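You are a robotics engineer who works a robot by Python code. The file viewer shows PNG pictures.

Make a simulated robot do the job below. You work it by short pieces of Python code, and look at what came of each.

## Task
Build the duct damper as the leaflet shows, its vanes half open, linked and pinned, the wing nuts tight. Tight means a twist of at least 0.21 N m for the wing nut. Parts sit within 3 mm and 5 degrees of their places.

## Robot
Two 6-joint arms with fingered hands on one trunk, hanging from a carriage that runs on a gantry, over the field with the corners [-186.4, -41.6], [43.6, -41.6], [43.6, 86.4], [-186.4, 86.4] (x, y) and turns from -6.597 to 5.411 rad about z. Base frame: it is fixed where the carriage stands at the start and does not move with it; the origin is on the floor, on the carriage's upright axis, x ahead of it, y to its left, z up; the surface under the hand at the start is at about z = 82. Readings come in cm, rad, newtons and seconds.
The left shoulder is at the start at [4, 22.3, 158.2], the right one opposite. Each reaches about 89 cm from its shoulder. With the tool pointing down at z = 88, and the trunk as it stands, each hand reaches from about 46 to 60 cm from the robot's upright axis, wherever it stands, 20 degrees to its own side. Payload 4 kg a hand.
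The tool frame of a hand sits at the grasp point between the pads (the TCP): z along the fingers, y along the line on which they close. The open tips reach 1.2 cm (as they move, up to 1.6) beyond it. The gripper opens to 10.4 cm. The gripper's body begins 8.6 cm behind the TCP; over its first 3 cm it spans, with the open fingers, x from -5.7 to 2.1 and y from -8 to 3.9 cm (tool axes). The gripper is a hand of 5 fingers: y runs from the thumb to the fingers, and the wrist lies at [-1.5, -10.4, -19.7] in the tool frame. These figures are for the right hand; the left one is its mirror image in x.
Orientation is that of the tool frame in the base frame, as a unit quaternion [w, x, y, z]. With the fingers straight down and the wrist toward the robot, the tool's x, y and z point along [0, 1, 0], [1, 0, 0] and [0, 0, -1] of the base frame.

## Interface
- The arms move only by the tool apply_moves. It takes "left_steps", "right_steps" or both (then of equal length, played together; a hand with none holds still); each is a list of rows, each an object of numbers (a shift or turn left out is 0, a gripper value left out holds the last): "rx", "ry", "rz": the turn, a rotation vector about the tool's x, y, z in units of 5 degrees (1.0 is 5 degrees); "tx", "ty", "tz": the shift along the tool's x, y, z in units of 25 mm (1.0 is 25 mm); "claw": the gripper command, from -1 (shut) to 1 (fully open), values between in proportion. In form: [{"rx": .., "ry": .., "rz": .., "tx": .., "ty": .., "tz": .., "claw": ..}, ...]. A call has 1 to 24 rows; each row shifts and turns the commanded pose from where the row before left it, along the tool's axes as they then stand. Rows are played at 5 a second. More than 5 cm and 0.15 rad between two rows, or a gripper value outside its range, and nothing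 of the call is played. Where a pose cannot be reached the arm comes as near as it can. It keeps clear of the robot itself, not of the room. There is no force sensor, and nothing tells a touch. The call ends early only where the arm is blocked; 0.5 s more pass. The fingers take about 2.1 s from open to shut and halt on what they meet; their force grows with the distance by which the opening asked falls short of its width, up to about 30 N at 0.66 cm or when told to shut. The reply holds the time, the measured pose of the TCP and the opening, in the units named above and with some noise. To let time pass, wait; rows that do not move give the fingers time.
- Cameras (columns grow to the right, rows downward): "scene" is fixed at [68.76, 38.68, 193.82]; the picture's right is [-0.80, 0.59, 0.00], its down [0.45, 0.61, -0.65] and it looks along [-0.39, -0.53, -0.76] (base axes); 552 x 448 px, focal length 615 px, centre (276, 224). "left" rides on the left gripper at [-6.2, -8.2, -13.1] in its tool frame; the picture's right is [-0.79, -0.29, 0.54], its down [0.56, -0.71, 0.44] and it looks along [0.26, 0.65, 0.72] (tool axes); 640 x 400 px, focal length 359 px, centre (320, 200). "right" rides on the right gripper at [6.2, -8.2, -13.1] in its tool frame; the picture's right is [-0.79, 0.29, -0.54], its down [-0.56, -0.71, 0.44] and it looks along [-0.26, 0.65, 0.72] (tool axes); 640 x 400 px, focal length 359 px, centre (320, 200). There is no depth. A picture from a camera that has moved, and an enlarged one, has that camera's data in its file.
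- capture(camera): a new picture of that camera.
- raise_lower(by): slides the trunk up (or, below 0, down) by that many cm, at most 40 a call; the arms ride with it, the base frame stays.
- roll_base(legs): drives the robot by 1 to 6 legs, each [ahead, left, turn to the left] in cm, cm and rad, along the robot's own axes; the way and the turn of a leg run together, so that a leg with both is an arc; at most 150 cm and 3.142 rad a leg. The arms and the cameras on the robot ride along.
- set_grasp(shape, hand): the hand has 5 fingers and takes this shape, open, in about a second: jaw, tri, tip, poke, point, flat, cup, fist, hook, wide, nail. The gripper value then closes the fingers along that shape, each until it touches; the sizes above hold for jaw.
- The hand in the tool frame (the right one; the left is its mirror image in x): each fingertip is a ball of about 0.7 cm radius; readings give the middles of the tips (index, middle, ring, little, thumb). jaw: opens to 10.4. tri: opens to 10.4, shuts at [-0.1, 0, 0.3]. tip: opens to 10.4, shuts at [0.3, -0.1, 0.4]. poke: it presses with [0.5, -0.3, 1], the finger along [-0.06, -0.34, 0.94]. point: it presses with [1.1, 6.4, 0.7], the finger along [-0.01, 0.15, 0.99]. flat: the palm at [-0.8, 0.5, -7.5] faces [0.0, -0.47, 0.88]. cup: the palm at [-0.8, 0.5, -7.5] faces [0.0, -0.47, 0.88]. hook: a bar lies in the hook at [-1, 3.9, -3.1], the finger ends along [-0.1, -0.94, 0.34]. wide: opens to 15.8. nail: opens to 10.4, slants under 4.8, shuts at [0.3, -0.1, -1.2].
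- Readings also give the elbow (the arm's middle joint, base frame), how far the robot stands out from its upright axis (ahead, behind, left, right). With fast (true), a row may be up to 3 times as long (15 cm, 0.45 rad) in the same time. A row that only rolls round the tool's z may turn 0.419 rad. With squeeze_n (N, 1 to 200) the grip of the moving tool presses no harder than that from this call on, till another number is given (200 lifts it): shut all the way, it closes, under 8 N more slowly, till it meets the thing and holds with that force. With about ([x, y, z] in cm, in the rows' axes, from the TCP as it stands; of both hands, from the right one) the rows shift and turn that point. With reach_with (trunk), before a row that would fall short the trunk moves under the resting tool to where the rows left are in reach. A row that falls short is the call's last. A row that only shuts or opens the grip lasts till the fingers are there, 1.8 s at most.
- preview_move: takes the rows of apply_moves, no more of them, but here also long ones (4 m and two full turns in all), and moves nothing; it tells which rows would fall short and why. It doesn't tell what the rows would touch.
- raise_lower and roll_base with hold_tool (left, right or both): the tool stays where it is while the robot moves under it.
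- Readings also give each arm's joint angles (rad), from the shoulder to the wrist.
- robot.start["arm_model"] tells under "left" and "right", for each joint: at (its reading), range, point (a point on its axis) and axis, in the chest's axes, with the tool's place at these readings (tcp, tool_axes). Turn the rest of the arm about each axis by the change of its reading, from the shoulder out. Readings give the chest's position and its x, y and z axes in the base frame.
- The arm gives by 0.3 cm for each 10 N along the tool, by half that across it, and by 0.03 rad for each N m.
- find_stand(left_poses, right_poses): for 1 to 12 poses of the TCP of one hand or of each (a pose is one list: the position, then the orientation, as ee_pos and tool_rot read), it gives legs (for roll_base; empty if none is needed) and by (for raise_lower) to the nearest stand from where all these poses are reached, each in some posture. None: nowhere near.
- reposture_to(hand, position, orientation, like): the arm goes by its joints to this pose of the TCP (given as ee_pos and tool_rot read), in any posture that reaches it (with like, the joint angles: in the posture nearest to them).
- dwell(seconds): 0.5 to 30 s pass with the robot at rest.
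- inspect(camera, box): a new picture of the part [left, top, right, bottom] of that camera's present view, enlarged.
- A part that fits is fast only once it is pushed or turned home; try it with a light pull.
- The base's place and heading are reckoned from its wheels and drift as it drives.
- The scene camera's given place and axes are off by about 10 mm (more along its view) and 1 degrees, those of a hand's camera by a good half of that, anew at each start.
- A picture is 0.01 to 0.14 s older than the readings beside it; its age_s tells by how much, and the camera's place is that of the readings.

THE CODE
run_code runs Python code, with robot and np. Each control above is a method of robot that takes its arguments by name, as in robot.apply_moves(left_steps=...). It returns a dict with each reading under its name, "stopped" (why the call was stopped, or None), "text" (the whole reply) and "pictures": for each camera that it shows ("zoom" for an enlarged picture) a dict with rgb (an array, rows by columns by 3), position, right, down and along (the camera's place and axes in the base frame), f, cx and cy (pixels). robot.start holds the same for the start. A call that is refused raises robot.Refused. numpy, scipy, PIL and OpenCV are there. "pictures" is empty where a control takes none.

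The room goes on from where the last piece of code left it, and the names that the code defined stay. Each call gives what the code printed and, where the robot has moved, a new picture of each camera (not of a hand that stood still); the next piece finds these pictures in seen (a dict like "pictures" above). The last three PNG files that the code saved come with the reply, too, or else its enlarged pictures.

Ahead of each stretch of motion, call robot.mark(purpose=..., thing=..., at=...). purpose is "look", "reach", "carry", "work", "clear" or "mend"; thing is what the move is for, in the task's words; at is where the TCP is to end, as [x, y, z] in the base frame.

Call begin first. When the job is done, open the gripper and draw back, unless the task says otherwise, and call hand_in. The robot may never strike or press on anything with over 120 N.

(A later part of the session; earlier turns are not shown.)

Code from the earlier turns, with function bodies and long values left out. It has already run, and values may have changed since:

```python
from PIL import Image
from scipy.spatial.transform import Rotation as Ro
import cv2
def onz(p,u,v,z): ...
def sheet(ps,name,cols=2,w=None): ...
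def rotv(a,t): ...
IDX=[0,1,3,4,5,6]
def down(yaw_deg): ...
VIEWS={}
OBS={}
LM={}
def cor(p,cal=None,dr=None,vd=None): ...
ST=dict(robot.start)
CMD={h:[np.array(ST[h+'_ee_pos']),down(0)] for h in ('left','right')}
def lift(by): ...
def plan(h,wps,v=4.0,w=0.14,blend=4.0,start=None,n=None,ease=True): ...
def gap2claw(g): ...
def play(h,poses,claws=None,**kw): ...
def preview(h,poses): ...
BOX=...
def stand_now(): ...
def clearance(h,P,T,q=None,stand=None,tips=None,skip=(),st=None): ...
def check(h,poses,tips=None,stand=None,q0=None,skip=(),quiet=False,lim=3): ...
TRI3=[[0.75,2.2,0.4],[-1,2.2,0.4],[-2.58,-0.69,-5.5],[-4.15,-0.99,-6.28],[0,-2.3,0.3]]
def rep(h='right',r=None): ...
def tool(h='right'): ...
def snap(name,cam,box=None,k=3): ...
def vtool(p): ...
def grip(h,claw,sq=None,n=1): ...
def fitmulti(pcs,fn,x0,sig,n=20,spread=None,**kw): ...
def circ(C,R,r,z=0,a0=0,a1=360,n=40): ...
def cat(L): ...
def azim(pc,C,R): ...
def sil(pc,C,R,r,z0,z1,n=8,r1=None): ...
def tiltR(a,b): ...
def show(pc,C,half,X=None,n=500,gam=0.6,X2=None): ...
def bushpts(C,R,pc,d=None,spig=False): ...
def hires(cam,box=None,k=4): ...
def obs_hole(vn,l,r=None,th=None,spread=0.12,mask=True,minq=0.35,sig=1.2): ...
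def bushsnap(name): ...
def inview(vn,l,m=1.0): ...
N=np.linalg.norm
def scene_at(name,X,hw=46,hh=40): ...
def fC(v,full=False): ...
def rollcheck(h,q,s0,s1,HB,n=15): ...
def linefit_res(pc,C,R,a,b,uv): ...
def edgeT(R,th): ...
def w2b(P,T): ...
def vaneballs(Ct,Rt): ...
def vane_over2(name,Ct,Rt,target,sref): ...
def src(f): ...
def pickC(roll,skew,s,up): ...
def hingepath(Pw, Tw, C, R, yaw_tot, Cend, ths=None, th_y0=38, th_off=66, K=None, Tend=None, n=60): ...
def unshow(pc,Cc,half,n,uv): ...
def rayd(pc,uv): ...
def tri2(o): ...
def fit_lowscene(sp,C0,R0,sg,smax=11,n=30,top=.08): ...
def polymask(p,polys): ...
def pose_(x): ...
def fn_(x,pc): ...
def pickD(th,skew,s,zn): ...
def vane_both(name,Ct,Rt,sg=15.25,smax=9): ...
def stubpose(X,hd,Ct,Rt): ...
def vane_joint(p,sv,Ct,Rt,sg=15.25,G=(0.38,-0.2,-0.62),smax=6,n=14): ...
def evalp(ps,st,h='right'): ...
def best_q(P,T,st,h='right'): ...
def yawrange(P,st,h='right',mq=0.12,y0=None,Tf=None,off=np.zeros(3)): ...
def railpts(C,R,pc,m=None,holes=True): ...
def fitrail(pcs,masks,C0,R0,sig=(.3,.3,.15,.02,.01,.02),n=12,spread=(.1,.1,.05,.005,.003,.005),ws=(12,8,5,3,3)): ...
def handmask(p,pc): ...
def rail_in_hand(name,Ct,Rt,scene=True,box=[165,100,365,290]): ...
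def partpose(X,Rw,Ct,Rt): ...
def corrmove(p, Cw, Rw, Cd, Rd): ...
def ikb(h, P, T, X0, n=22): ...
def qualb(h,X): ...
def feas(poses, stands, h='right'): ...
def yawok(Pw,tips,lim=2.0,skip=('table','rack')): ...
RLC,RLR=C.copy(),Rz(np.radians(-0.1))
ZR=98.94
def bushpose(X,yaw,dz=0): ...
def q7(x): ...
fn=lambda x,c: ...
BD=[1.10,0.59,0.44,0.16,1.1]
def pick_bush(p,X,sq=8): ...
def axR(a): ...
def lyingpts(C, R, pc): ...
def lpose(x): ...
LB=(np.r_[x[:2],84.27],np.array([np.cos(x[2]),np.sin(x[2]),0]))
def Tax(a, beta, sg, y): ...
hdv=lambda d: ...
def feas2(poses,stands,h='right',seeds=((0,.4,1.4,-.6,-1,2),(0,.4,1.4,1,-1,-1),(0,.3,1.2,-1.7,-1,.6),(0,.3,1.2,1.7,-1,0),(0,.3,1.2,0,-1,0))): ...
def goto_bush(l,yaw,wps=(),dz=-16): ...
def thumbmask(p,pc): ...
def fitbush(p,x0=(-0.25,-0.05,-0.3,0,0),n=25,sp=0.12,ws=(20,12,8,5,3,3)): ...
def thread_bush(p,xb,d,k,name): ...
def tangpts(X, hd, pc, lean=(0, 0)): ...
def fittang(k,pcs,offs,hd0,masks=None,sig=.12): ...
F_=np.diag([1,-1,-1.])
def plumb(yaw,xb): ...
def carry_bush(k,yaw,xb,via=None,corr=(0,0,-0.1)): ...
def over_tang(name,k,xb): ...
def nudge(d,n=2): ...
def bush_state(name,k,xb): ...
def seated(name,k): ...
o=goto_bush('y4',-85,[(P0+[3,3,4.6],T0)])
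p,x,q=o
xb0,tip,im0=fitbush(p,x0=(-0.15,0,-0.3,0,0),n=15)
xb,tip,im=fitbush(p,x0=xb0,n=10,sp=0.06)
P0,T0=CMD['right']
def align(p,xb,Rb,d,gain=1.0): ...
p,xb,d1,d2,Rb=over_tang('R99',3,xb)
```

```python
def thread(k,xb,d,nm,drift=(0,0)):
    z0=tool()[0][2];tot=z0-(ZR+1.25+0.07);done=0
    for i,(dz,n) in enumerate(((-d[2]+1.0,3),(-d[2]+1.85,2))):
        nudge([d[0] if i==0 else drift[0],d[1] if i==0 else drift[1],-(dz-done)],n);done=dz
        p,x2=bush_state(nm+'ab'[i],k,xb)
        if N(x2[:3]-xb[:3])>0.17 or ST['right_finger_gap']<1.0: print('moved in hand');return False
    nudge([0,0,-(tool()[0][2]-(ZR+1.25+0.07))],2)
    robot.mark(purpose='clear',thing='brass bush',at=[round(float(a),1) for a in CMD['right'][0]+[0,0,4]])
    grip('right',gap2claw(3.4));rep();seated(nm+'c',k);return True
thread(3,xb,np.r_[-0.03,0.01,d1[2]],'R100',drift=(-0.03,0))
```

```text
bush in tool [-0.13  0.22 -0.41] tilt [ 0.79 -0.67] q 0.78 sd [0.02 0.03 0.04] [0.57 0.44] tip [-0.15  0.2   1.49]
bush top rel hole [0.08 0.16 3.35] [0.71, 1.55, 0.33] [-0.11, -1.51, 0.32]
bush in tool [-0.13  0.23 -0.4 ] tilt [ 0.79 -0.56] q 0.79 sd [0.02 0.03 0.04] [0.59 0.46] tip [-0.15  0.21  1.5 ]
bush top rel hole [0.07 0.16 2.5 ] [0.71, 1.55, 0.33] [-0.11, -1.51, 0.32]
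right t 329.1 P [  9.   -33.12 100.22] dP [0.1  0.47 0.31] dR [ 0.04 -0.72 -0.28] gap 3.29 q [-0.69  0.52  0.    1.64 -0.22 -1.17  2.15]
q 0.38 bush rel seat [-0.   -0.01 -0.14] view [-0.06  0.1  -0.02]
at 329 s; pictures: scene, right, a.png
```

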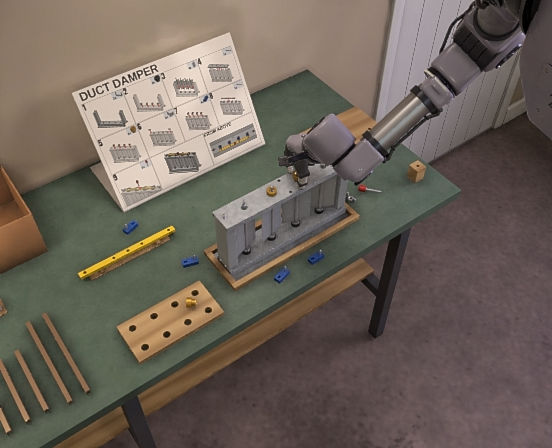

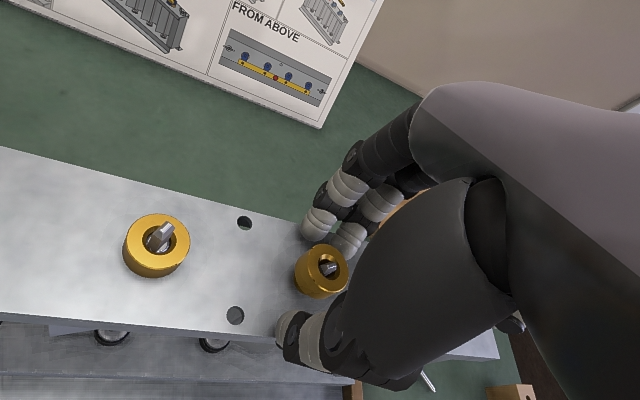

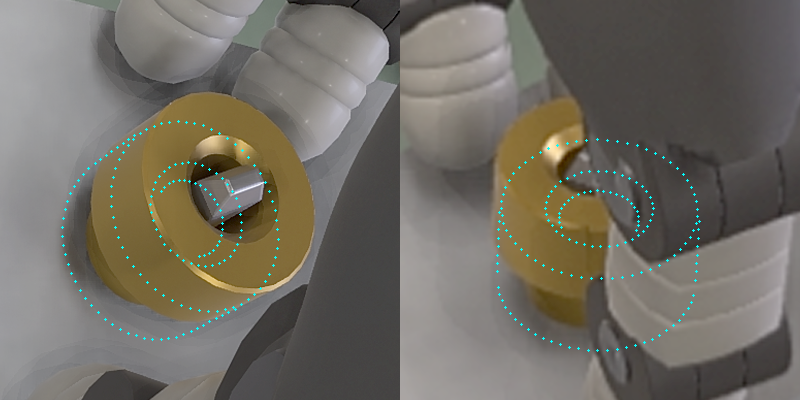

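```python
p=snap('R101','right',[0,100,420,400],4);pc=cor(p);P,Tt=vtool(p)
xb2,tip,im=fitbush(p,x0=(-0.15,0.1,-0.4,0,0),n=20)
C,R,q,x,sd=fitrail([pc],[handmask(p,pc)],RLC,RLR,sig=(.4,.4,.06,.002,.002,.002),n=16,spread=(.15,.15,0,0,0,0));off=C+R@RLR.T@(LM['u3']-RLC)-LM['u3']
Cb=P+Tt@xb2[:3]-off;Rb=Tt@tiltR(*xb2[3:])@F_;print(q,off,'top rel hole',Cb-LM['u3'],'tip rel hole',Cb-Rb[:,2]*1.9-LM['u3'],'axis',Rb[:,2].round(3).tolist(),ST['right_fingertips'])
sp=cor(VIEWS['R100cs'])
sheet([im,show(sp,LM['u3']+[0,0,1],2.2,np.r_[bushpts(Cb,Rb,sp)[0],circ(LM['u3'],np.eye(3),0.7)[0]],400)],'a.png')
```

```text
bush in tool [-0.    0.13 -0.64] tilt [-8.55 -7.5 ] q 0.51 sd [0.02 0.02 0.04] [0.59 0.57] tip [-0.25  0.41  1.23]
0.22422680412371135 [-0.09  0.11  0.09] top rel hole [0.35 0.19 1.83] tip rel hole [ 0.05 -0.04 -0.03] axis [0.158, 0.117, 0.981] [[0.81, 2.47, 0.36], [-1.02, 2.4, 0.29], [-2.65, -0.69, -5.59], [-4.17, -1.05, -6.22], [0.0, -2.46, 0.27]]
at 329 s; pictures: a.png
```

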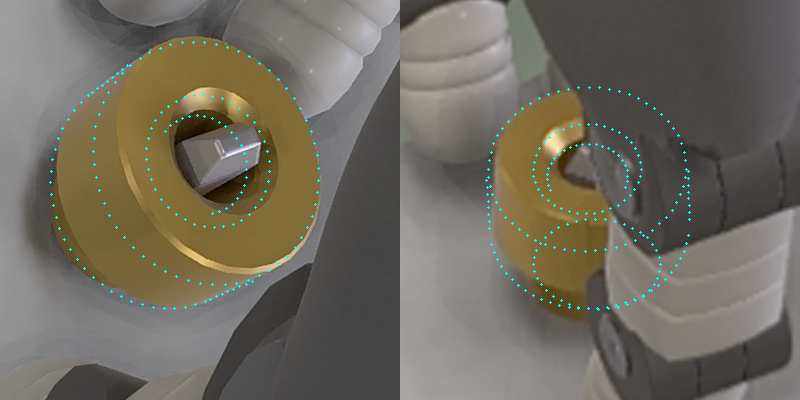

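```python
C0=LM['u3']+[0,0,1.8]
def fn(x,c):
    R=tiltR(*x[3:5]);Cc=C0+x[:3]+(off if c is pc else 0);a=azim(c,Cc,R)
    return cat([bushpts(Cc,R,c)]+sil(c,Cc,R,0.68,-1.4,-1.75,4))
x,q,sd=fitmulti([pc,sp],fn,np.zeros(5),[.3,.3,.3,.2,.2],n=60,spread=[.15,.15,.15,.08,.08],masks=[thumbmask(p,pc),None],gmin=0.008,ws=(14,8,5,3,3))
Rb=tiltR(*x[3:5]);Cb=C0+x[:3];print(q,'top rel hole',Cb-LM['u3'],'tip',Cb-Rb[:,2]*1.9-LM['u3'],'axis',Rb[:,2].round(3).tolist())
sheet([show(c,LM['u3']+[0,0,1.3],2.0,fn(x,c)[0],500,X2=circ(LM['u3']+(off if c is pc else 0),np.eye(3),0.7)[0]) for c in (pc,sp)],'a.png')
```

```text
0.6882022471910112 top rel hole [0.13 0.02 1.75] tip [ 0.21  0.07 -0.14] axis [-0.044, -0.028, 0.999]
at 329 s; pictures: a.png
```

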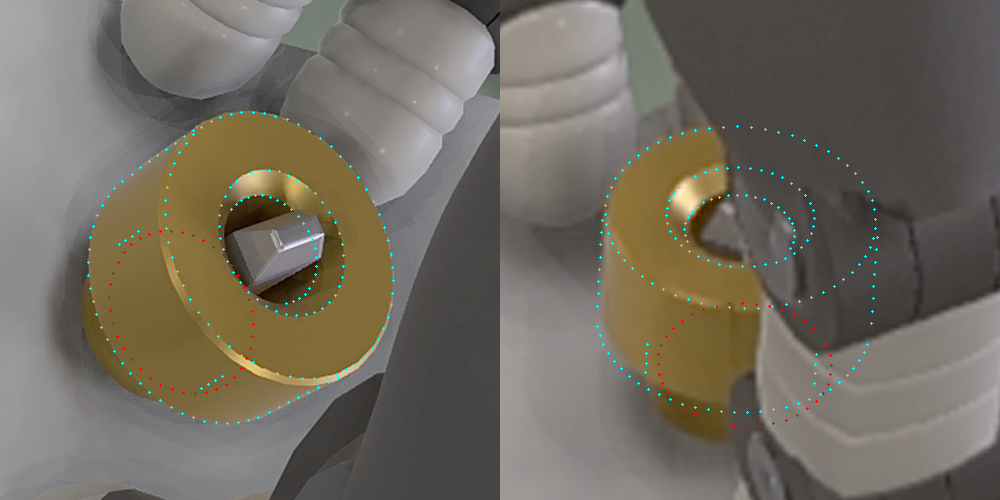

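```python
cur=P+Tt@np.array([-0.15,0.2,0])-off;d=(LM['u3']-cur)*[1,1,0];print(d,'bush in tool',Tt.T@(Cb+off-P))
robot.mark(purpose='mend',thing='brass bush',at=[round(float(a),1) for a in CMD['right'][0]+d])
d=np.array([min(d[0],-0.19),d[1],0.0]);nudge(d,1);grip('right',-1,sq=4);rep();print(ST['right_fingertips'])
p=snap('R102','right',[0,100,420,400],4);pc=cor(p);P,Tt=vtool(p);sv=scene_at('R102s',LM['u3']+[0,0,1],46,38);sp=cor(sv)
C,R,q,x,sd=fitrail([pc],[handmask(p,pc)],RLC,RLR,sig=(.4,.4,.06,.002,.002,.002),n=16,spread=(.15,.15,0,0,0,0));off=C+R@RLR.T@(LM['u3']-RLC)-LM['u3']
x,q,sd=fitmulti([pc,sp],fn,np.zeros(5),[.3,.3,.3,.2,.2],n=40,spread=[.12,.12,.2,.05,.05],masks=[thumbmask(p,pc),None],gmin=0.008,ws=(14,8,5,3,3))
Rb=tiltR(*x[3:5]);Cb=C0+x[:3];print(q,off,'top rel hole',Cb-LM['u3'],'tip',Cb-Rb[:,2]*1.9-LM['u3'],'axis',Rb[:,2].round(3).tolist())
sheet([show(c,LM['u3']+[0,0,1.3],2.0,fn(x,c)[0],400,X2=circ(LM['u3']+(off if c is pc else 0),np.eye(3),0.7)[0]) for c in (pc,sp)],'a.png')
```

```text
[-0.2  -0.15 -0.  ] bush in tool [-0.16  0.36 -0.56]
right t 330.9 P [  8.74 -33.34 100.24] dP [0.04 0.4  0.33] dR [-0.06 -0.63 -0.27] gap 1.29 q [-0.7   0.53  0.    1.63 -0.22 -1.17  2.15]
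[[0.69, 1.33, 0.42], [-0.93, 1.04, 0.43], [-2.59, -0.77, -5.55], [-4.2, -0.98, -6.29], [-0.03, -1.79, 0.3]]
0.6769662921348315 [-0.02  0.07  0.1 ] top rel hole [0.11 0.17 1.79] tip [ 0.12  0.16 -0.11] axis [-0.004, 0.003, 1.0]
at 331 s; pictures: scene, right, a.png
```

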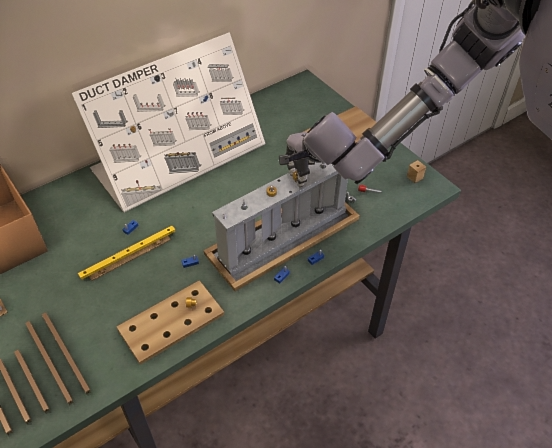

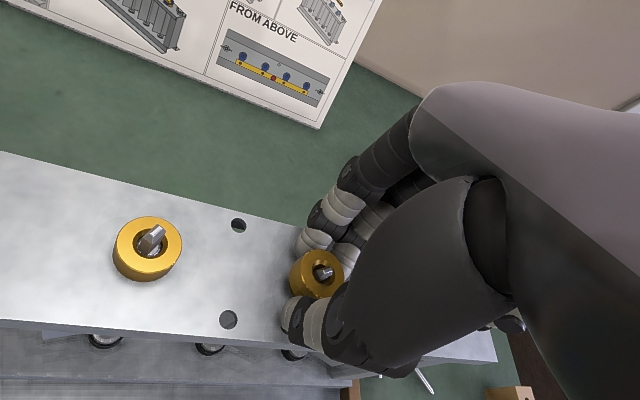

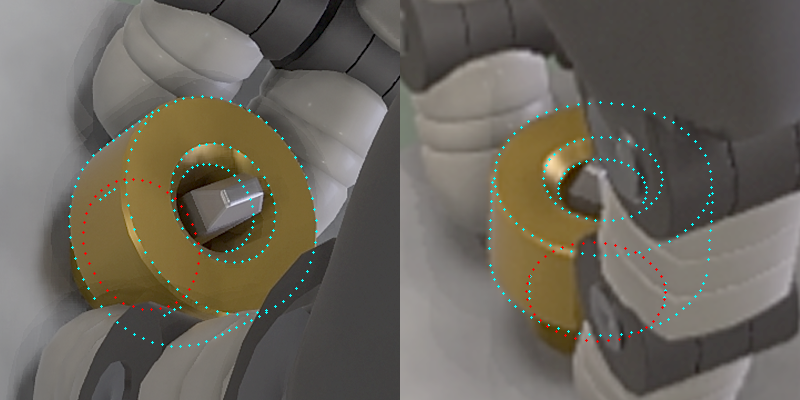

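```python
nudge([-0.12,-0.16,0.03],2);rep()
p=snap('R103','right',[0,100,420,400],4);pc=cor(p);P,Tt=vtool(p);sv=scene_at('R103s',LM['u3']+[0,0,1],46,38);sp=cor(sv)
C,R,q,x,sd=fitrail([pc],[handmask(p,pc)],RLC,RLR,sig=(.4,.4,.06,.002,.002,.002),n=16,spread=(.15,.15,0,0,0,0));off=C+R@RLR.T@(LM['u3']-RLC)-LM['u3']
x,q,sd=fitmulti([pc,sp],fn,np.zeros(5),[.3,.3,.3,.2,.2],n=40,spread=[.12,.12,.2,.05,.05],masks=[thumbmask(p,pc),None],gmin=0.008,ws=(14,8,5,3,3))
Rb=tiltR(*x[3:5]);Cb=C0+x[:3];tp_=Cb-Rb[:,2]*1.9-LM['u3'];print(q,off,'top rel hole',Cb-LM['u3'],'tip',tp_,'axis',Rb[:,2].round(3).tolist())
if N(tp_[:2])<0.09:
    grip('right',gap2claw(3.4));seated('R104',3)
else: sheet([show(c,LM['u3']+[0,0,1.3],2.0,fn(x,c)[0],400,X2=circ(LM['u3']+(off if c is pc else 0),np.eye(3),0.7)[0]) for c in (pc,sp)],'a.png')
```

```text
right t 331.5 P [  8.62 -33.5  100.21] dP [0.04 0.4  0.27] dR [ 0.12 -0.77 -0.2 ] gap 1.07 q [-0.7   0.53  0.    1.63 -0.21 -1.16  2.15]
0.6741573033707865 [-0.04  0.09  0.07] top rel hole [ 0.03 -0.04  1.8 ] tip [-0.05 -0.03 -0.1 ] axis [0.038, -0.006, 0.999]
q 0.73 bush rel seat [-0.01 -0.01 -0.09] view [-0.08  0.01 -0.02]
at 333 s; pictures: scene, right, a.png
```

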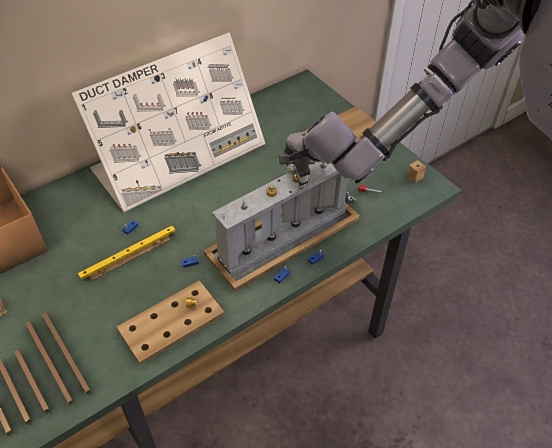

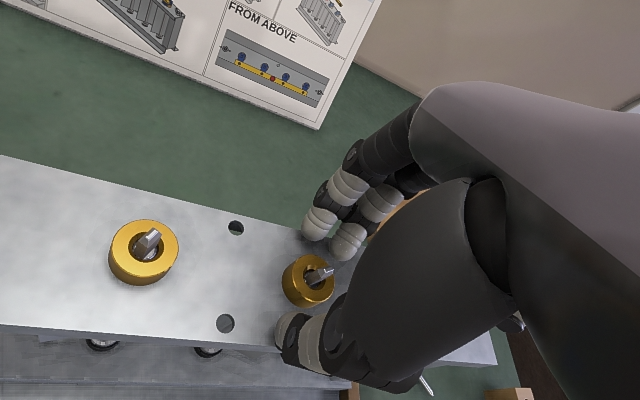

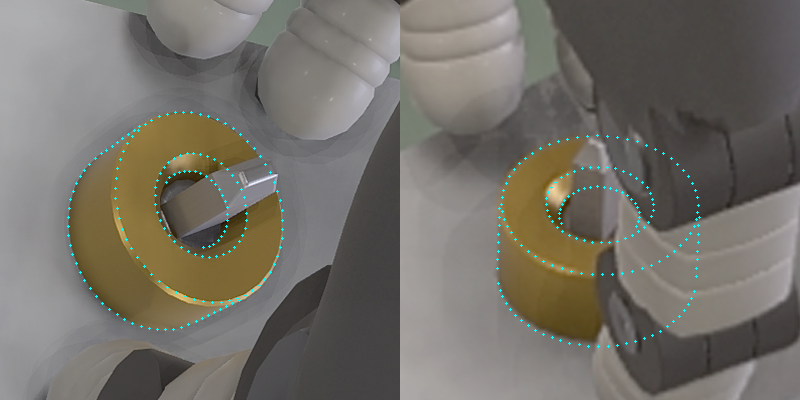

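```python
BOX['bush3']=(LM['u3']-[1.1,1.1,0],LM['u3']+[1.1,1.1,1.0]);BD[4]=1.03
full=snap('S104','scene',None,4);hsv=cv2.cvtColor(cv2.GaussianBlur(full['rgb'],(0,0),1.5),cv2.COLOR_RGB2HSV)
m=((hsv[...,0]>14)&(hsv[...,0]<26)&(hsv[...,1]>190)&(hsv[...,2]>50)).astype(np.uint8)
n,lab,st_,cen=cv2.connectedComponentsWithStats(m);print([(int(c[0]/4),int(c[1]/4),int(s[4])) for c,s in zip(cen[1:],st_[1:]) if s[4]>12])
Image.fromarray(np.clip(255*(full['rgb'][500:1300,700:1700]/255.)**0.7,0,255).astype(np.uint8)).save('a.png')
# coverage of the blind strip from candidate hand poses
G=np.array([[x_,y_,83.0] for x_ in range(-12,26,3) for y_ in (-37.5,-39,-41,-43,-45,-48)])
cpos=np.array([6.2,-8.2,-13.1]);CR=np.array([[-0.79,0.29,-0.54],[-0.56,-0.71,0.44],[-0.26,0.65,0.72]])
poly=np.array([[420,80],[640,100],[640,400],[625,400],[520,320],[490,340],[430,385],[425,400],[270,380],[270,310],[318,300],[345,260],[300,245],[300,195],[318,165],[355,120]],np.float32)
def cover(P_,T):
    c=P_+T@cpos;d=(G-c)@T@CR.T;uv=np.c_[320+359*d[:,0]/d[:,2],200+359*d[:,1]/d[:,2]]
    ok=(d[:,2]>1)&(uv[:,0]>5)&(uv[:,0]<635)&(uv[:,1]>5)&(uv[:,1]<395)&np.array([cv2.pointPolygonTest(poly,(float(a),float(b_)),False)<0 for a,b_ in uv])
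    s=(98.9-c[2])/(83-c[2]);h_=c+(G-c)*s;ok&=~((h_[:,1]>-36.2)&(h_[:,0]>-4.5)&(h_[:,0]<28.7));return ok
res=[]
cands=[(np.array([x_,y_,106.]),down(a)) for x_ in (-4,2,8,14) for y_ in (-40,-44,-48) for a in (-150,-130,-110,-90,-70)]
Qq,X=feas(cands,[stand_now()])
for (P_,T),q_ in zip(cands,Qq[0]):
    if q_>0.1: res.append((round(cover(P_,T).mean(),2),P_.tolist(),round(np.degrees(np.arctan2(T[1,1],T[0,1]))),round(q_,2)))
print(sorted(res)[::-1][:8])
```

```text
[(243, 138, 90), (237, 141, 24), (232, 144, 22), (225, 147, 96), (294, 178, 226), (273, 188, 18), (271, 194, 129), (126, 253, 11558), (188, 298, 57), (193, 300, 26), (190, 304, 621)]
[(np.float64(0.72), [14.0, -40.0, 106.0], -150, np.float64(0.31)), (np.float64(0.72), [8.0, -40.0, 106.0], -150, np.float64(0.39)), (np.float64(0.62), [14.0, -40.0, 106.0], -130, np.float64(0.49)), (np.float64(0.62), [8.0, -40.0, 106.0], -130, np.float64(0.41)), (np.float64(0.6), [2.0, -40.0, 106.0], -150, np.float64(0.25)), (np.float64(0.58), [2.0, -40.0, 106.0], -130, np.float64(0.16)), (np.float64(0.54), [8.0, -40.0, 106.0], -110, np.float64(0.27)), (np.float64(0.47), [14.0, -40.0, 106.0], -110, np.float64(0.51))]
at 333 s; pictures: a.png
```

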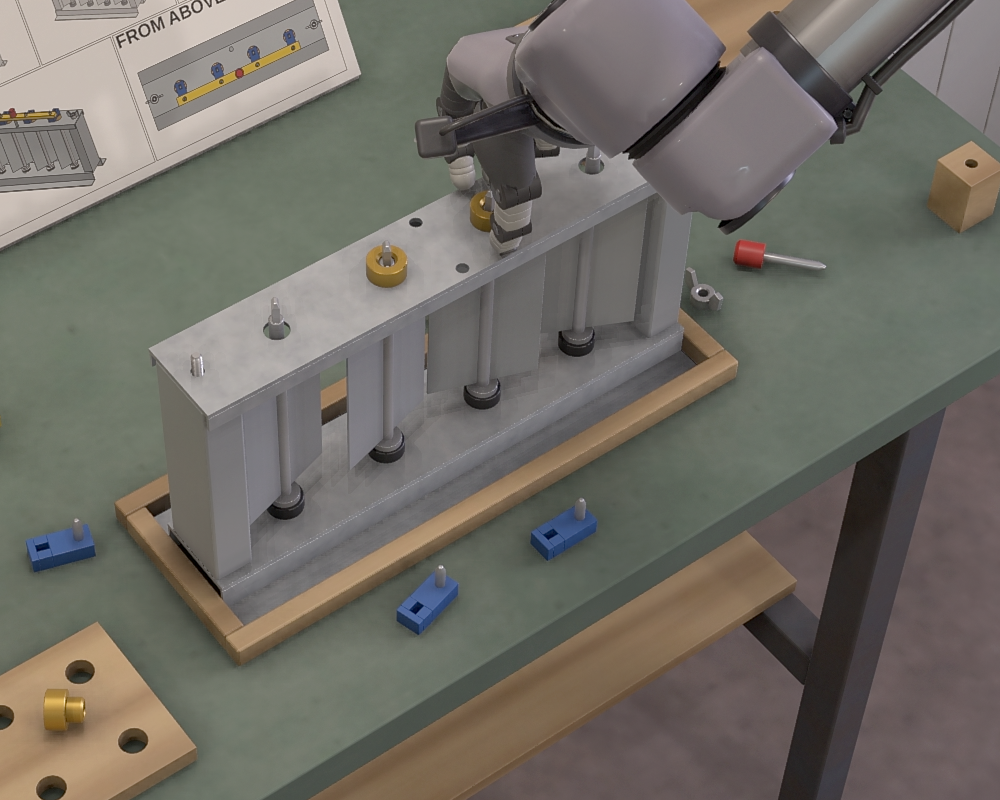

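```python
P0,T0=CMD['right'];tg=w2b(np.array([11,-41.5,105.5]),down(-140))
robot.mark(purpose='look',thing='brass bush',at=[11,-41.5,105.5])
pl=plan('right',[(P0+[0,0,4.2],T0),tg],v=3,blend=2);check('right',pl,tips=TRI3,lim=2);txt=preview('right',pl);print(txt[:50])
if txt.startswith('every'):
    play('right',pl);rep();ph=snap('R105','right',None,2);Image.fromarray(ph['rgb']).save('a.png')
```

```text
rows 7 ikerr 0.00 maxdq 0.12 qend [-0.51  0.8   0.    1.59  0.31 -1.52  2.4 ] min|q6| 1.19 margin 0.36(j1) [(0.5, 'bush3', 'tip4', 0), (0.6, 'shaft3', 'tip4', 0), (1.4, 'toprail', 'tip4', 0)]
every row is in reach
right fingertips at the last
right t 335.0 P [ 11.09 -41.06 105.78] dP [0.04 0.55 0.28] dR [ 0.11 -0.53 -0.44] gap 3.46 q [-0.54  0.81  0.    1.62  0.33 -1.52  2.43]
at 335 s; pictures: scene, right, a.png
```

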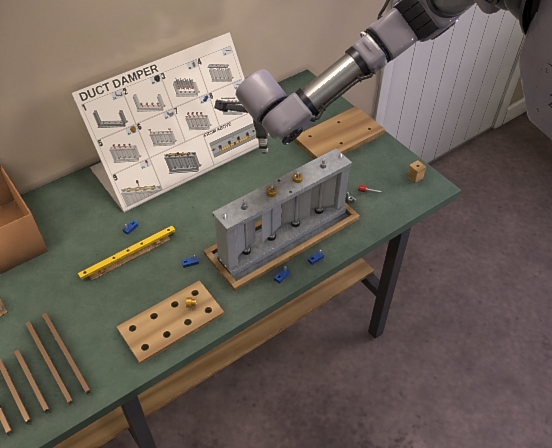

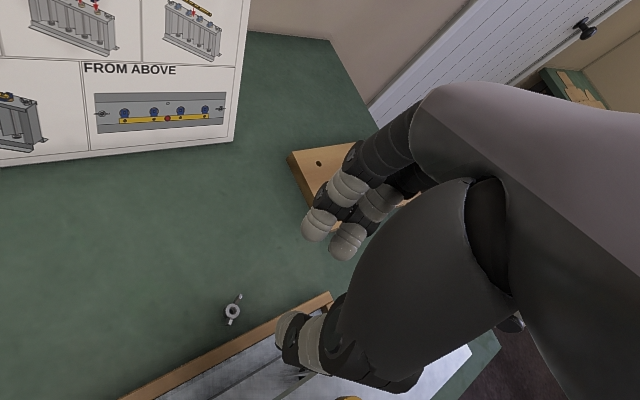

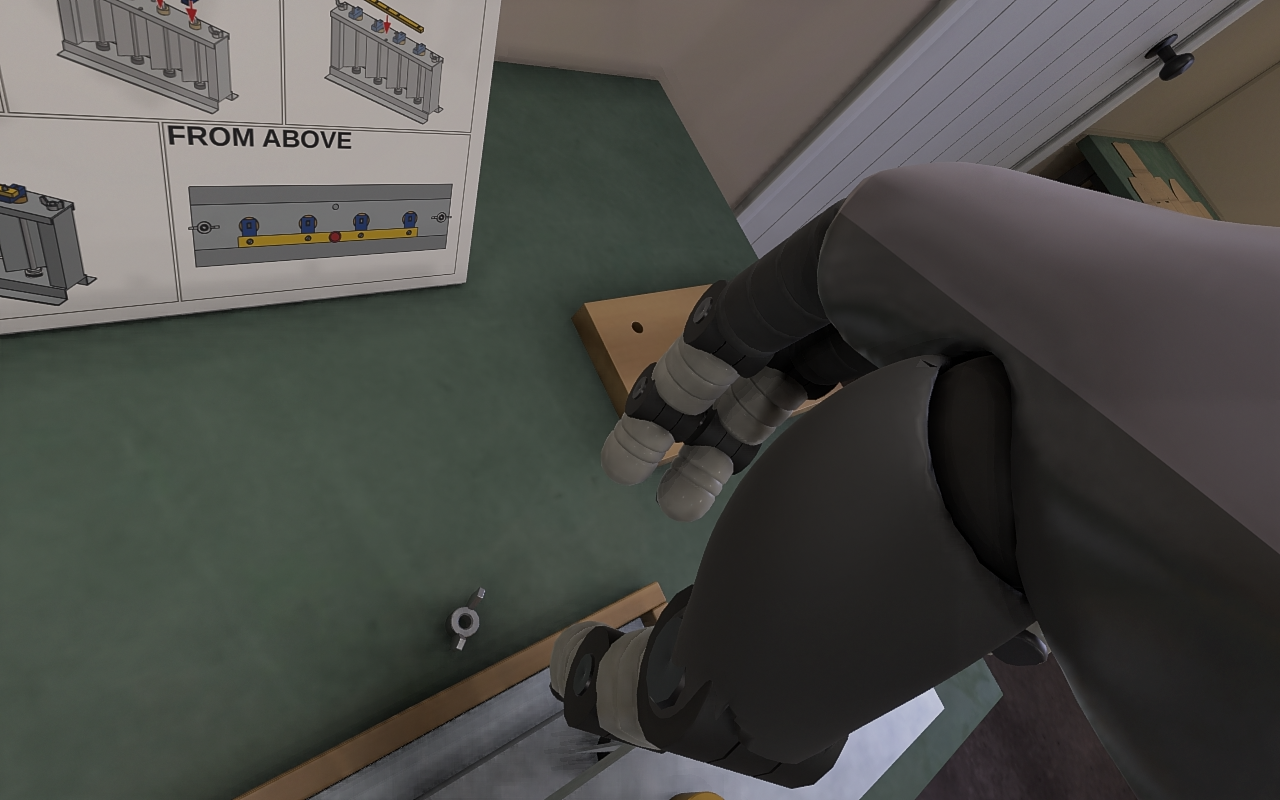

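```python
def yellow(im,k,minA=6):
    hsv=cv2.cvtColor(cv2.GaussianBlur(im,(0,0),1.2),cv2.COLOR_RGB2HSV)
    m=((hsv[...,0]>12)&(hsv[...,0]<28)&(hsv[...,1]>165)&(hsv[...,2]>22)).astype(np.uint8)
    n,lab,st_,cen=cv2.connectedComponentsWithStats(m);return [(int(c[0]/k),int(c[1]/k),int(s[4])) for c,s in zip(cen[1:],st_[1:]) if s[4]>minA]
pl_=snap('L105','left',None,3) if False else hires('left',None,3)
print('left',yellow(pl_['rgb'],3))
full=snap('S105','scene',None,3);print('scene',yellow(full['rgb'],3))
g=lambda im:np.clip(255*(im/255.)**0.55,0,255).astype(np.uint8)
Image.fromarray(g(pl_['rgb'])).resize((1440,900)).save('a.png');Image.fromarray(g(full['rgb'])).save('b.png')
```

```text
left []
scene [(339, 122, 7), (133, 128, 58), (369, 128, 8), (310, 136, 19), (242, 139, 153), (341, 143, 19), (227, 146, 160), (184, 153, 10), (417, 165, 9), (297, 178, 426), (271, 192, 492), (126, 253, 7446), (190, 302, 709), (153, 315, 8), (132, 327, 10), (167, 333, 7), (145, 346, 7)]
at 335 s; pictures: a.png, b.png
```

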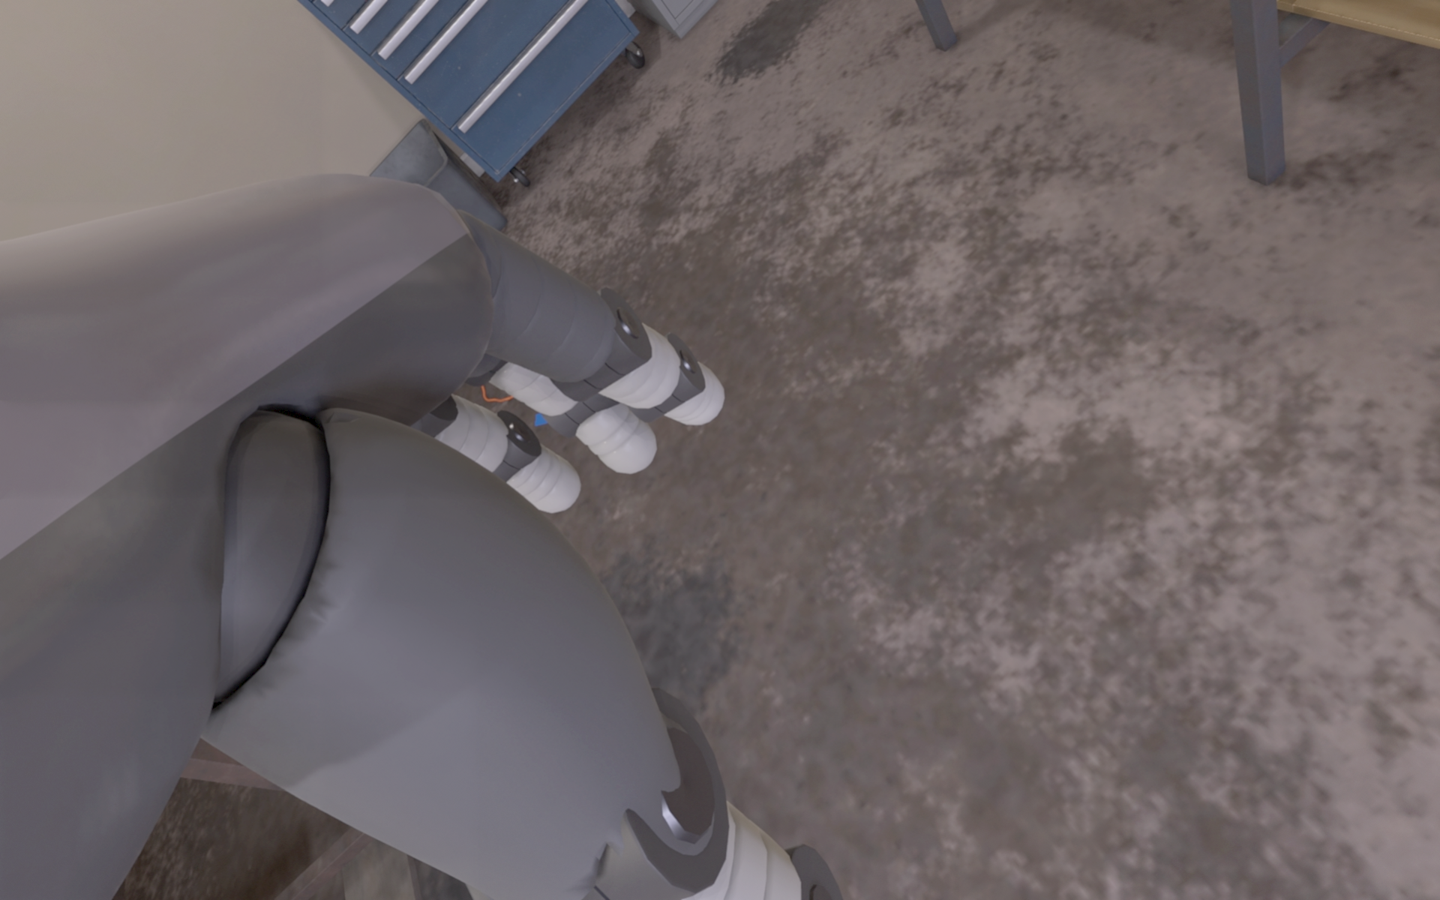

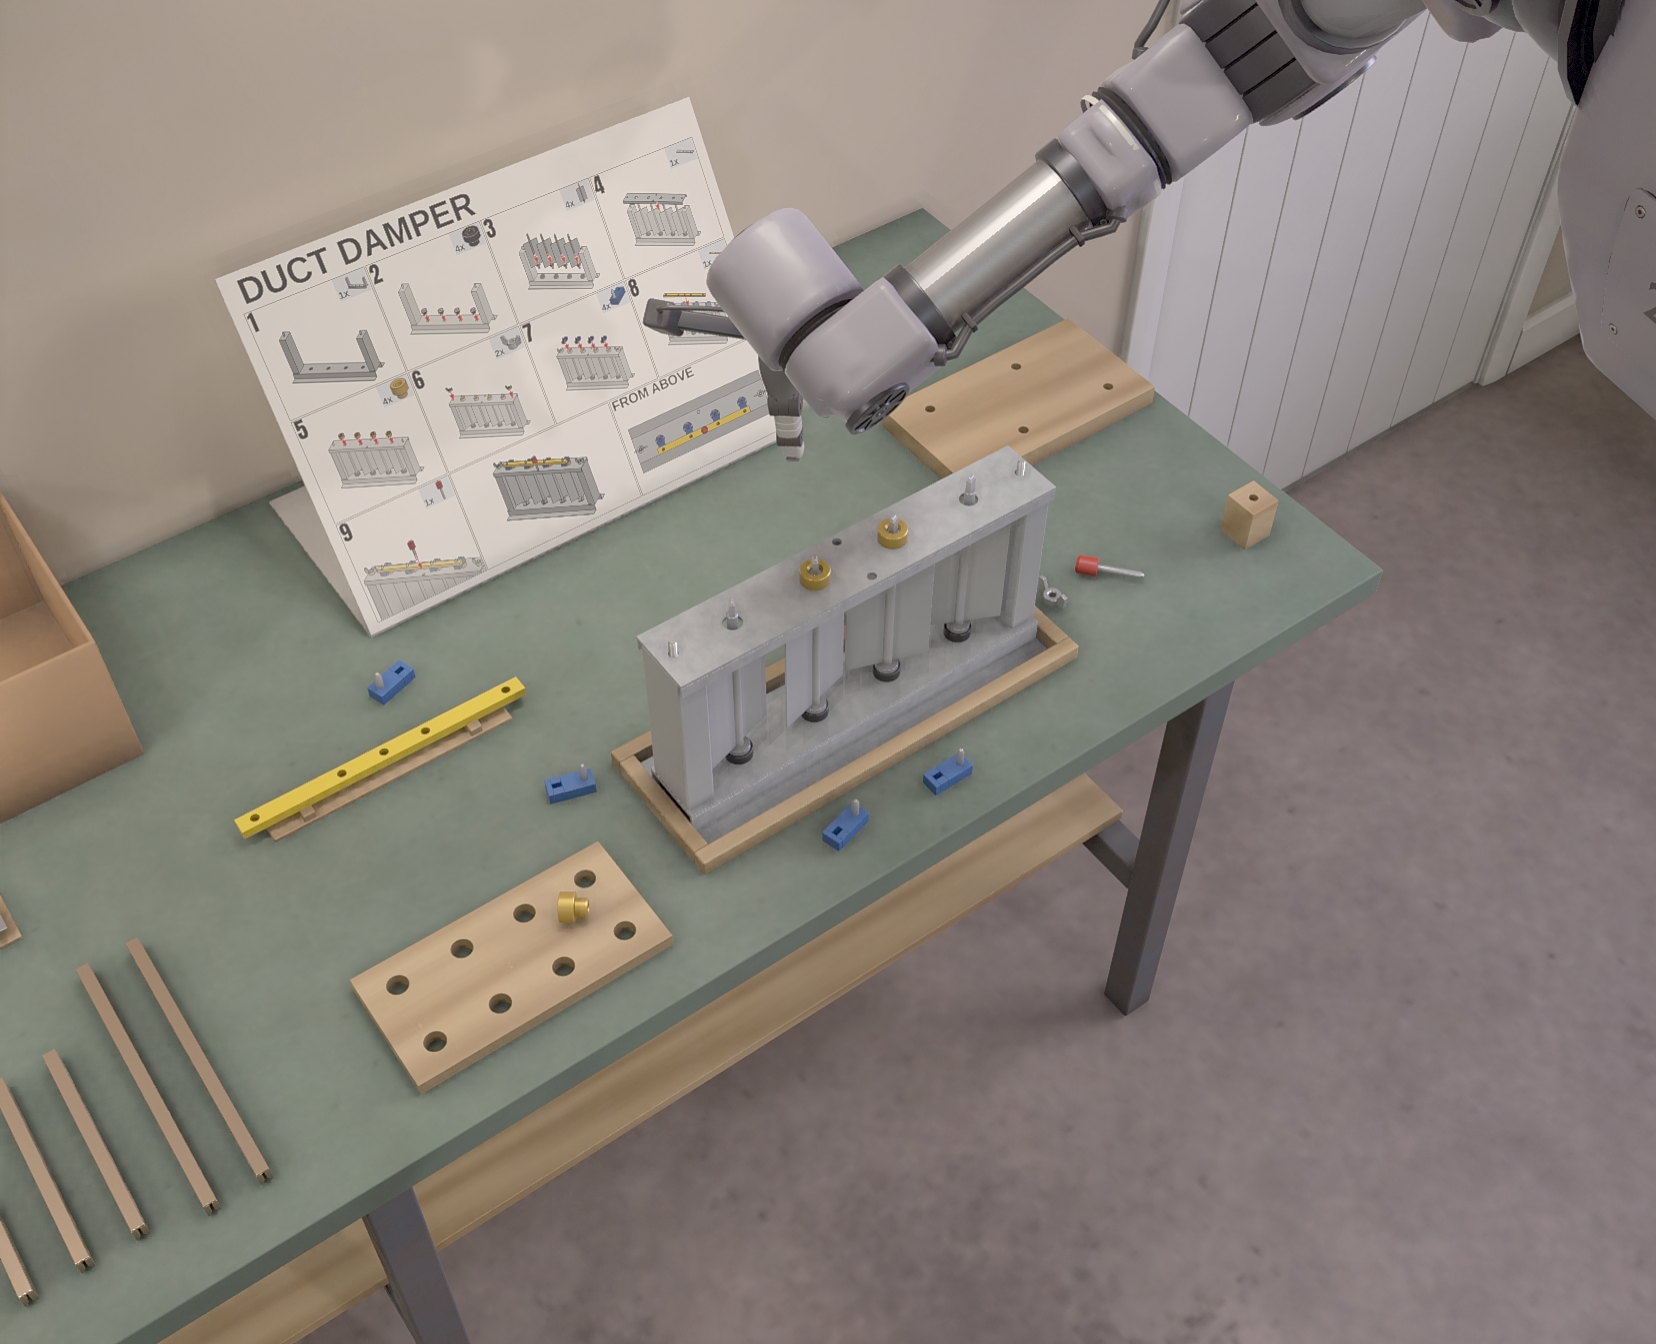

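```python
xs=np.arange(-31,60,1.0);ys=np.arange(-82,-18,1.0);G=np.array([[x_,y_,83.2] for y_ in ys for x_ in xs])
def hitbox(c,G,lo,hi):
    d=G-c;t0=(np.array(lo)-c)/(d+1e-9);t1=(np.array(hi)-c)/(d+1e-9);a=np.minimum(t0,t1).max(1);b_=np.maximum(t0,t1).min(1);return (a<b_)&(a<0.999)&(b_>0)
OCC=[([-4.5,-36.2,97.6],[28.7,-30.5,99]),([-4.5,-35.7,82],[-2.1,-31.1,99]),([26.3,-35.7,82],[28.7,-31.1,99]),([-4.5,-33.6,82],[28.7,-33.2,98]),([-4.5,-36.2,82],[28.7,-30.5,84.2])]+[BOX['leaf%d'%i] for i in range(18)]
def vis(c,along,right,dn,box=(0,0,640,400),hand=True):
    d=np.c_[(G-c)@right,(G-c)@dn,(G-c)@along];ok=d[:,2]>1
    if hand:
        uv=np.c_[320+359*d[:,0]/d[:,2],200+359*d[:,1]/d[:,2]];ok&=(uv[:,0]>box[0])&(uv[:,0]<box[2])&(uv[:,1]>box[1])&(uv[:,1]<box[3])
        ii=np.where(ok)[0];ok[ii]=[cv2.pointPolygonTest(poly,(float(a),float(b_)),False)<0 for a,b_ in uv[ii]]
    for lo,hi in OCC: ok&=~hitbox(c,G,lo,hi)
    return ok
c=cor(VIEWS['S105']);seenm=vis(c['position'],c['along'],c['right'],c['down'],hand=False)
for k in ('R85f','R86','R95','R105','R98'):
    c=cor(VIEWS[k]);seenm|=vis(c['position'],c['along'],c['right'],c['down'])
M=seenm.reshape(len(ys),len(xs))
for j in range(len(ys)-1,-1,-1):
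    if ys[j]>-66 and j%1==0 and (~M[j]).any(): print('%4d'%ys[j],''.join('.' if a else '#' for a in M[j][:66]))
print('     '+''.join('|' if x_%10==0 else ' ' for x_ in xs[:66]),xs[0])
```

```text
-31 ..........................##################################......
 -32 ..........................##################################......
 -33 .........................###################################......
 -34 ........................####################################......
 -35 .......................#####################################......
 -36 ......................######################################......
 -37 .....................##############.........################......
 -38 ....................###############...........#############.......
 -39 ...................###############..............##########........
 -40 ..................########.....###...............#########........
 -41 .................######............................######.........
 -42 ...............######................................####.........
 -43 ...............#######.................................#..........
 -44 ...............#########..........................................
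 -45 ...............##########.........................................
 -46 ...............###########........................................
 -47 ...............###########........................................
 -48 ...............##########.........................................
 -63 ............................######################################
 -64 ............................######################################
 -65 ...........................#######################################
      |         |         |         |         |         |         |     -31.0
at 335 s; pictures: none, as the robot has not moved
```

```python
Gall=G.copy();bl=(~seenm)&(G[:,1]>-60)&(G[:,0]<35)&~((G[:,1]>-36.6)&(G[:,0]>-5)&(G[:,0]<29));G=Gall[bl];print(len(G))
left=G[:,0]<8
cands=[];meta=[]
for x_ in (-4,2,8,14):
    for y_ in (-38,-42,-46):
        for a in (-165,-150,-130,-110):
            for tx,ty in ((0,0),(0,-20),(0,20),(20,0),(-20,0),(20,-20),(-20,-20)):
                cands.append((np.array([x_,y_,106.]),down(a)@Ro.from_rotvec(np.radians([tx,ty,0])).as_matrix()));meta.append((x_,y_,a,tx,ty))
Qq,X=feas2(cands,[stand_now()],seeds=[np.array(ST['right_joint angles'])[IDX]]);res=[]
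for (P_,T),q_,m_ in zip(cands,Qq[0],meta):
    if q_>0.12:
        v=vis(P_+T@cpos,T@CR[2],T@CR[0],T@CR[1]);res.append((round(float(v[left].mean()),2),round(float(v[~left].mean()),2),m_,round(float(q_),2)))
print(sorted(res,key=lambda r:-r[0]-0.3*r[1])[:10])
```

```text
200
[(0.94, 1.0, (14, -38, -165, 20, -20), 0.48), (0.85, 1.0, (14, -42, -165, 20, -20), 0.43), (0.92, 0.66, (8, -42, -165, 20, -20), 0.63), (0.94, 0.47, (8, -38, -165, 20, -20), 0.46), (0.94, 0.39, (14, -42, -165, 0, -20), 0.13), (0.92, 0.34, (8, -38, -150, 20, -20), 0.47), (0.96, 0.17, (2, -42, -165, 20, -20), 0.37), (0.73, 0.92, (14, -38, -150, 20, -20), 0.45), (0.87, 0.41, (14, -42, -150, 0, -20), 0.17), (0.95, 0.12, (2, -38, -165, 20, -20), 0.17)]
at 335 s; pictures: none, as the robot has not moved
```

```python
tg=w2b(np.array([14,-39.5,106.]),down(-165)@Ro.from_rotvec(np.radians([20,-20,0])).as_matrix())
robot.mark(purpose='look',thing='brass bush',at=[14,-39.5,106])
pl=plan('right',[tg]);check('right',pl,tips=TRI3,lim=3);txt=preview('right',pl);print(txt[:50])
if txt.startswith('every'):
    play('right',pl);rep();ph=snap('R106','right',None,3);print(yellow(ph['rgb'],3));Image.fromarray(g(ph['rgb'])).resize((1600,1000)).save('a.png')
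```

```text
rows 7 ikerr 0.00 maxdq 0.16 qend [-0.35  0.98  0.    1.36  1.12 -1.55  2.36] min|q6| 1.53 margin 0.46(j6) []
every row is in reach
right fingertips at the last
right t 336.7 P [ 13.93 -39.24 106.25] dP [-0.12  0.38  0.25] dR [ 0.21 -0.29 -0.62] gap 3.46 q [-0.39  1.    0.    1.4   1.16 -1.52  2.39]
[(331, 1, 44), (516, 31, 11), (333, 265, 2647), (352, 258, 11), (266, 337, 5051), (433, 383, 8503), (451, 356, 7), (452, 357, 7), (430, 372, 53), (424, 373, 30), (439, 372, 8), (427, 374, 8), (456, 374, 9), (427, 378, 357), (434, 378, 13), (438, 379, 26), (433, 386, 11), (368, 394, 1874), (426, 390, 11), (383, 393, 19), (391, 394, 61), (347, 396, 9), (388, 396, 26), (393, 396, 26), (386, 398, 55), (353, 398, 22), (374, 399, 20), (395, 399, 7)]
at 337 s; pictures: scene, right, a.png
```

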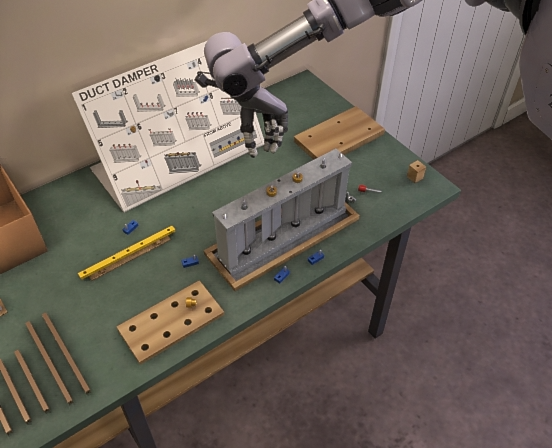

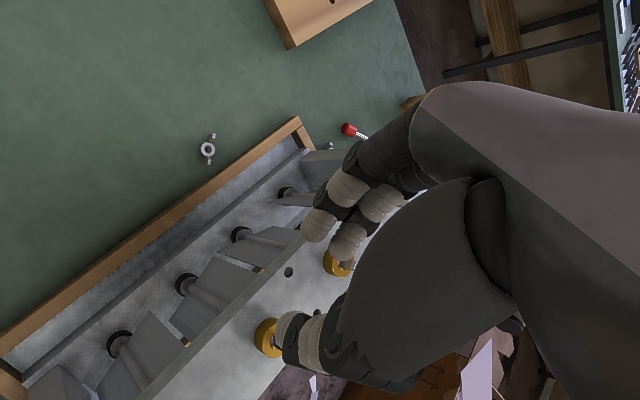

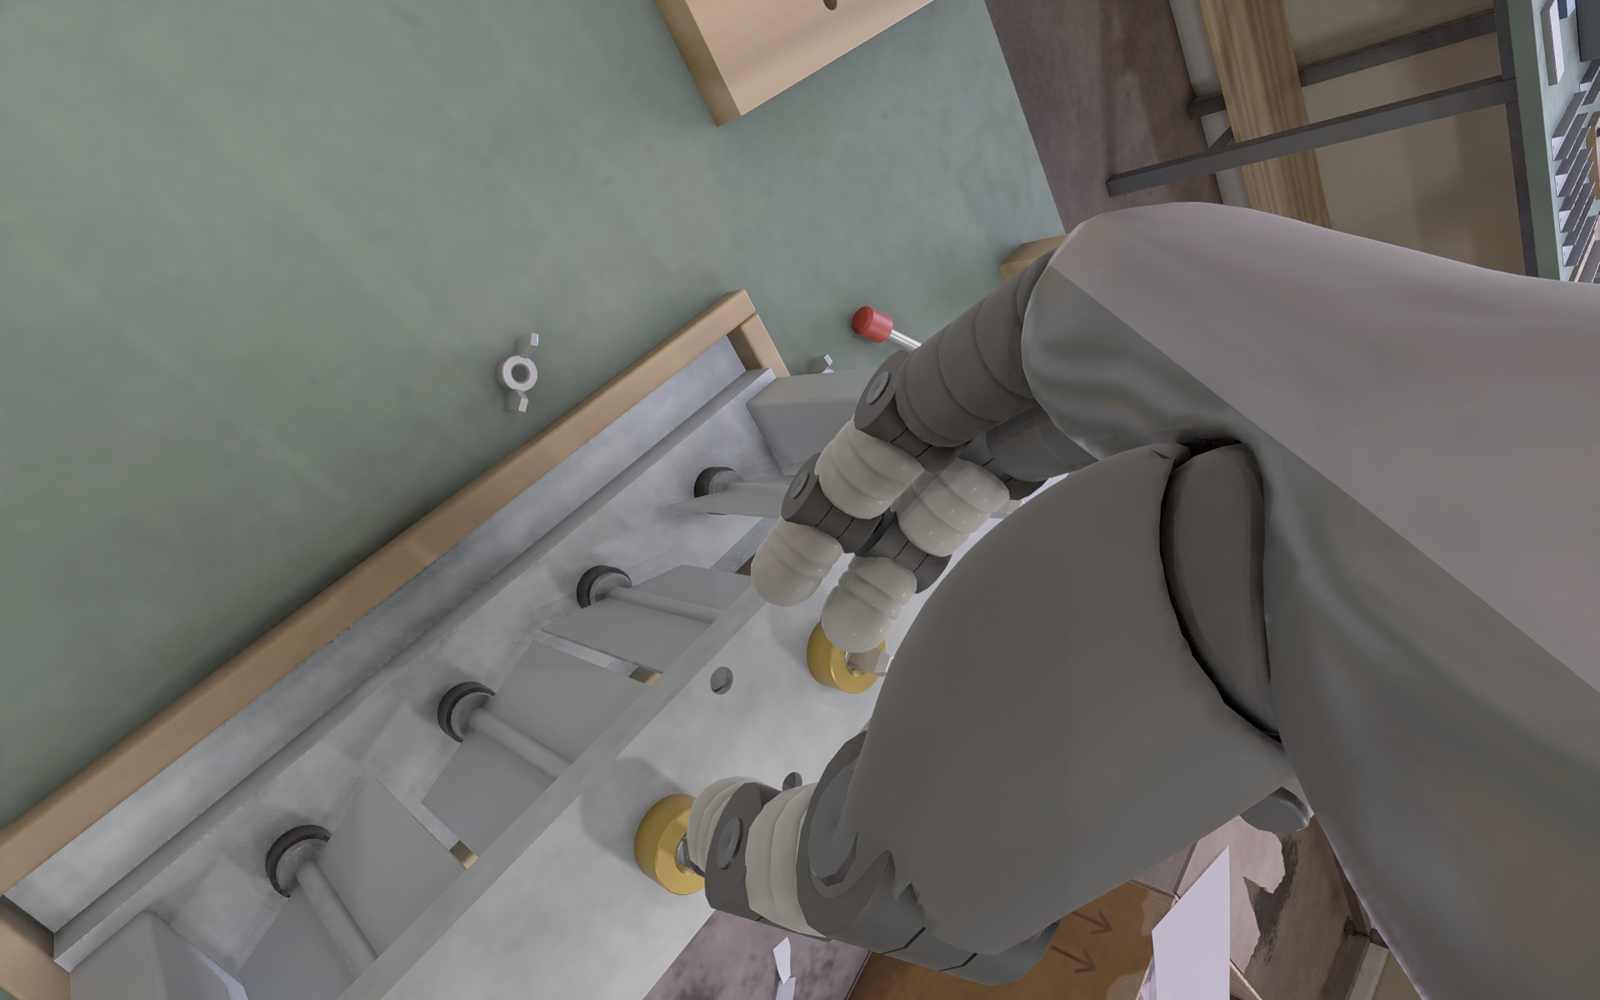

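```python
def lyingpts(C,R,pc):
    d=R.T@(pc['position']-C);a=azim(pc,C,R);L=sil(pc,C,R,1.1,-0.08,-0.95,8)+sil(pc,C,R,0.67,-1.3 if d[2]<-1 else -1.5,-1.8,5)
    L+=[circ(C,R,1.08,0,*((0,360) if d[2]>0 else (a-85,a+85)),30),circ(C,R,1.07,-1.0,*((a-130,a+130) if d[2]<-1.1 else (a-85,a+85)),30),circ(C,R,0.6,-1.9,*((0,360) if d[2]<-1.9 else (a-85,a+85)),20)]
    if d[2]>0.5: L+=[circ(C,R,0.59,0,n=20)]
    if d[2]<-2.5: L+=[circ(C,R,0.44,-1.9,n=16)]
    return cat(L)
ims=[obs_hole('R96b',l) for l in ('k1','k2','k3','k5','k6','k7') if inview('R96b',l)]
pcs=[cor(VIEWS[k]) for k in ('S81','R96b','R89b')]
offs=[np.zeros(3),np.mean([np.r_[(onz(pcs[1],OBS['R96b',l][0]-.5,OBS['R96b',l][1]-.5,LM[l][2])-LM[l])[:2],0] for l in ('k2','k3','k6','k7') if ('R96b',l) in OBS],0)];print(offs)
def lpose(x):
    a=np.array([np.cos(x[3])*np.cos(x[4]),np.sin(x[3])*np.cos(x[4]),np.sin(x[4])]);return x[:3]-a*0.5,axR(a)
def fn(x,c):
    i=[j for j,a in enumerate(pcs) if a is c][0];C,R=lpose(x);return lyingpts(C+(offs[i] if i<2 else x[5:8]),R,c)
x,q,sd=fitmulti(pcs,fn,[*LB[0],np.radians(144),0,0,0,0],[.2,.2,.03,.2,.02,.15,.15,.1],n=20,spread=[.06,.06,0,.05,0,.08,.08,0],ws=(10,6,4,3),gmin=0.006)
print(q,x[:3],np.degrees(x[3:5]),x[5:]);LB=(x[:3].copy(),hdv(np.degrees(x[3])));ah=np.degrees(x[3])
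sheet([show(c,LB[0],2.2,fn(x,c)[0],380) for c in pcs],'a.png',cols=3)
```

```text
[array([0., 0., 0.]), array([-0.03,  0.05,  0.  ])]
0.6967213114754098 [ 40.13 -29.06  84.3 ] [143.79   0.25] [-0.01  0.18  0.07]
at 337 s; pictures: a.png
```

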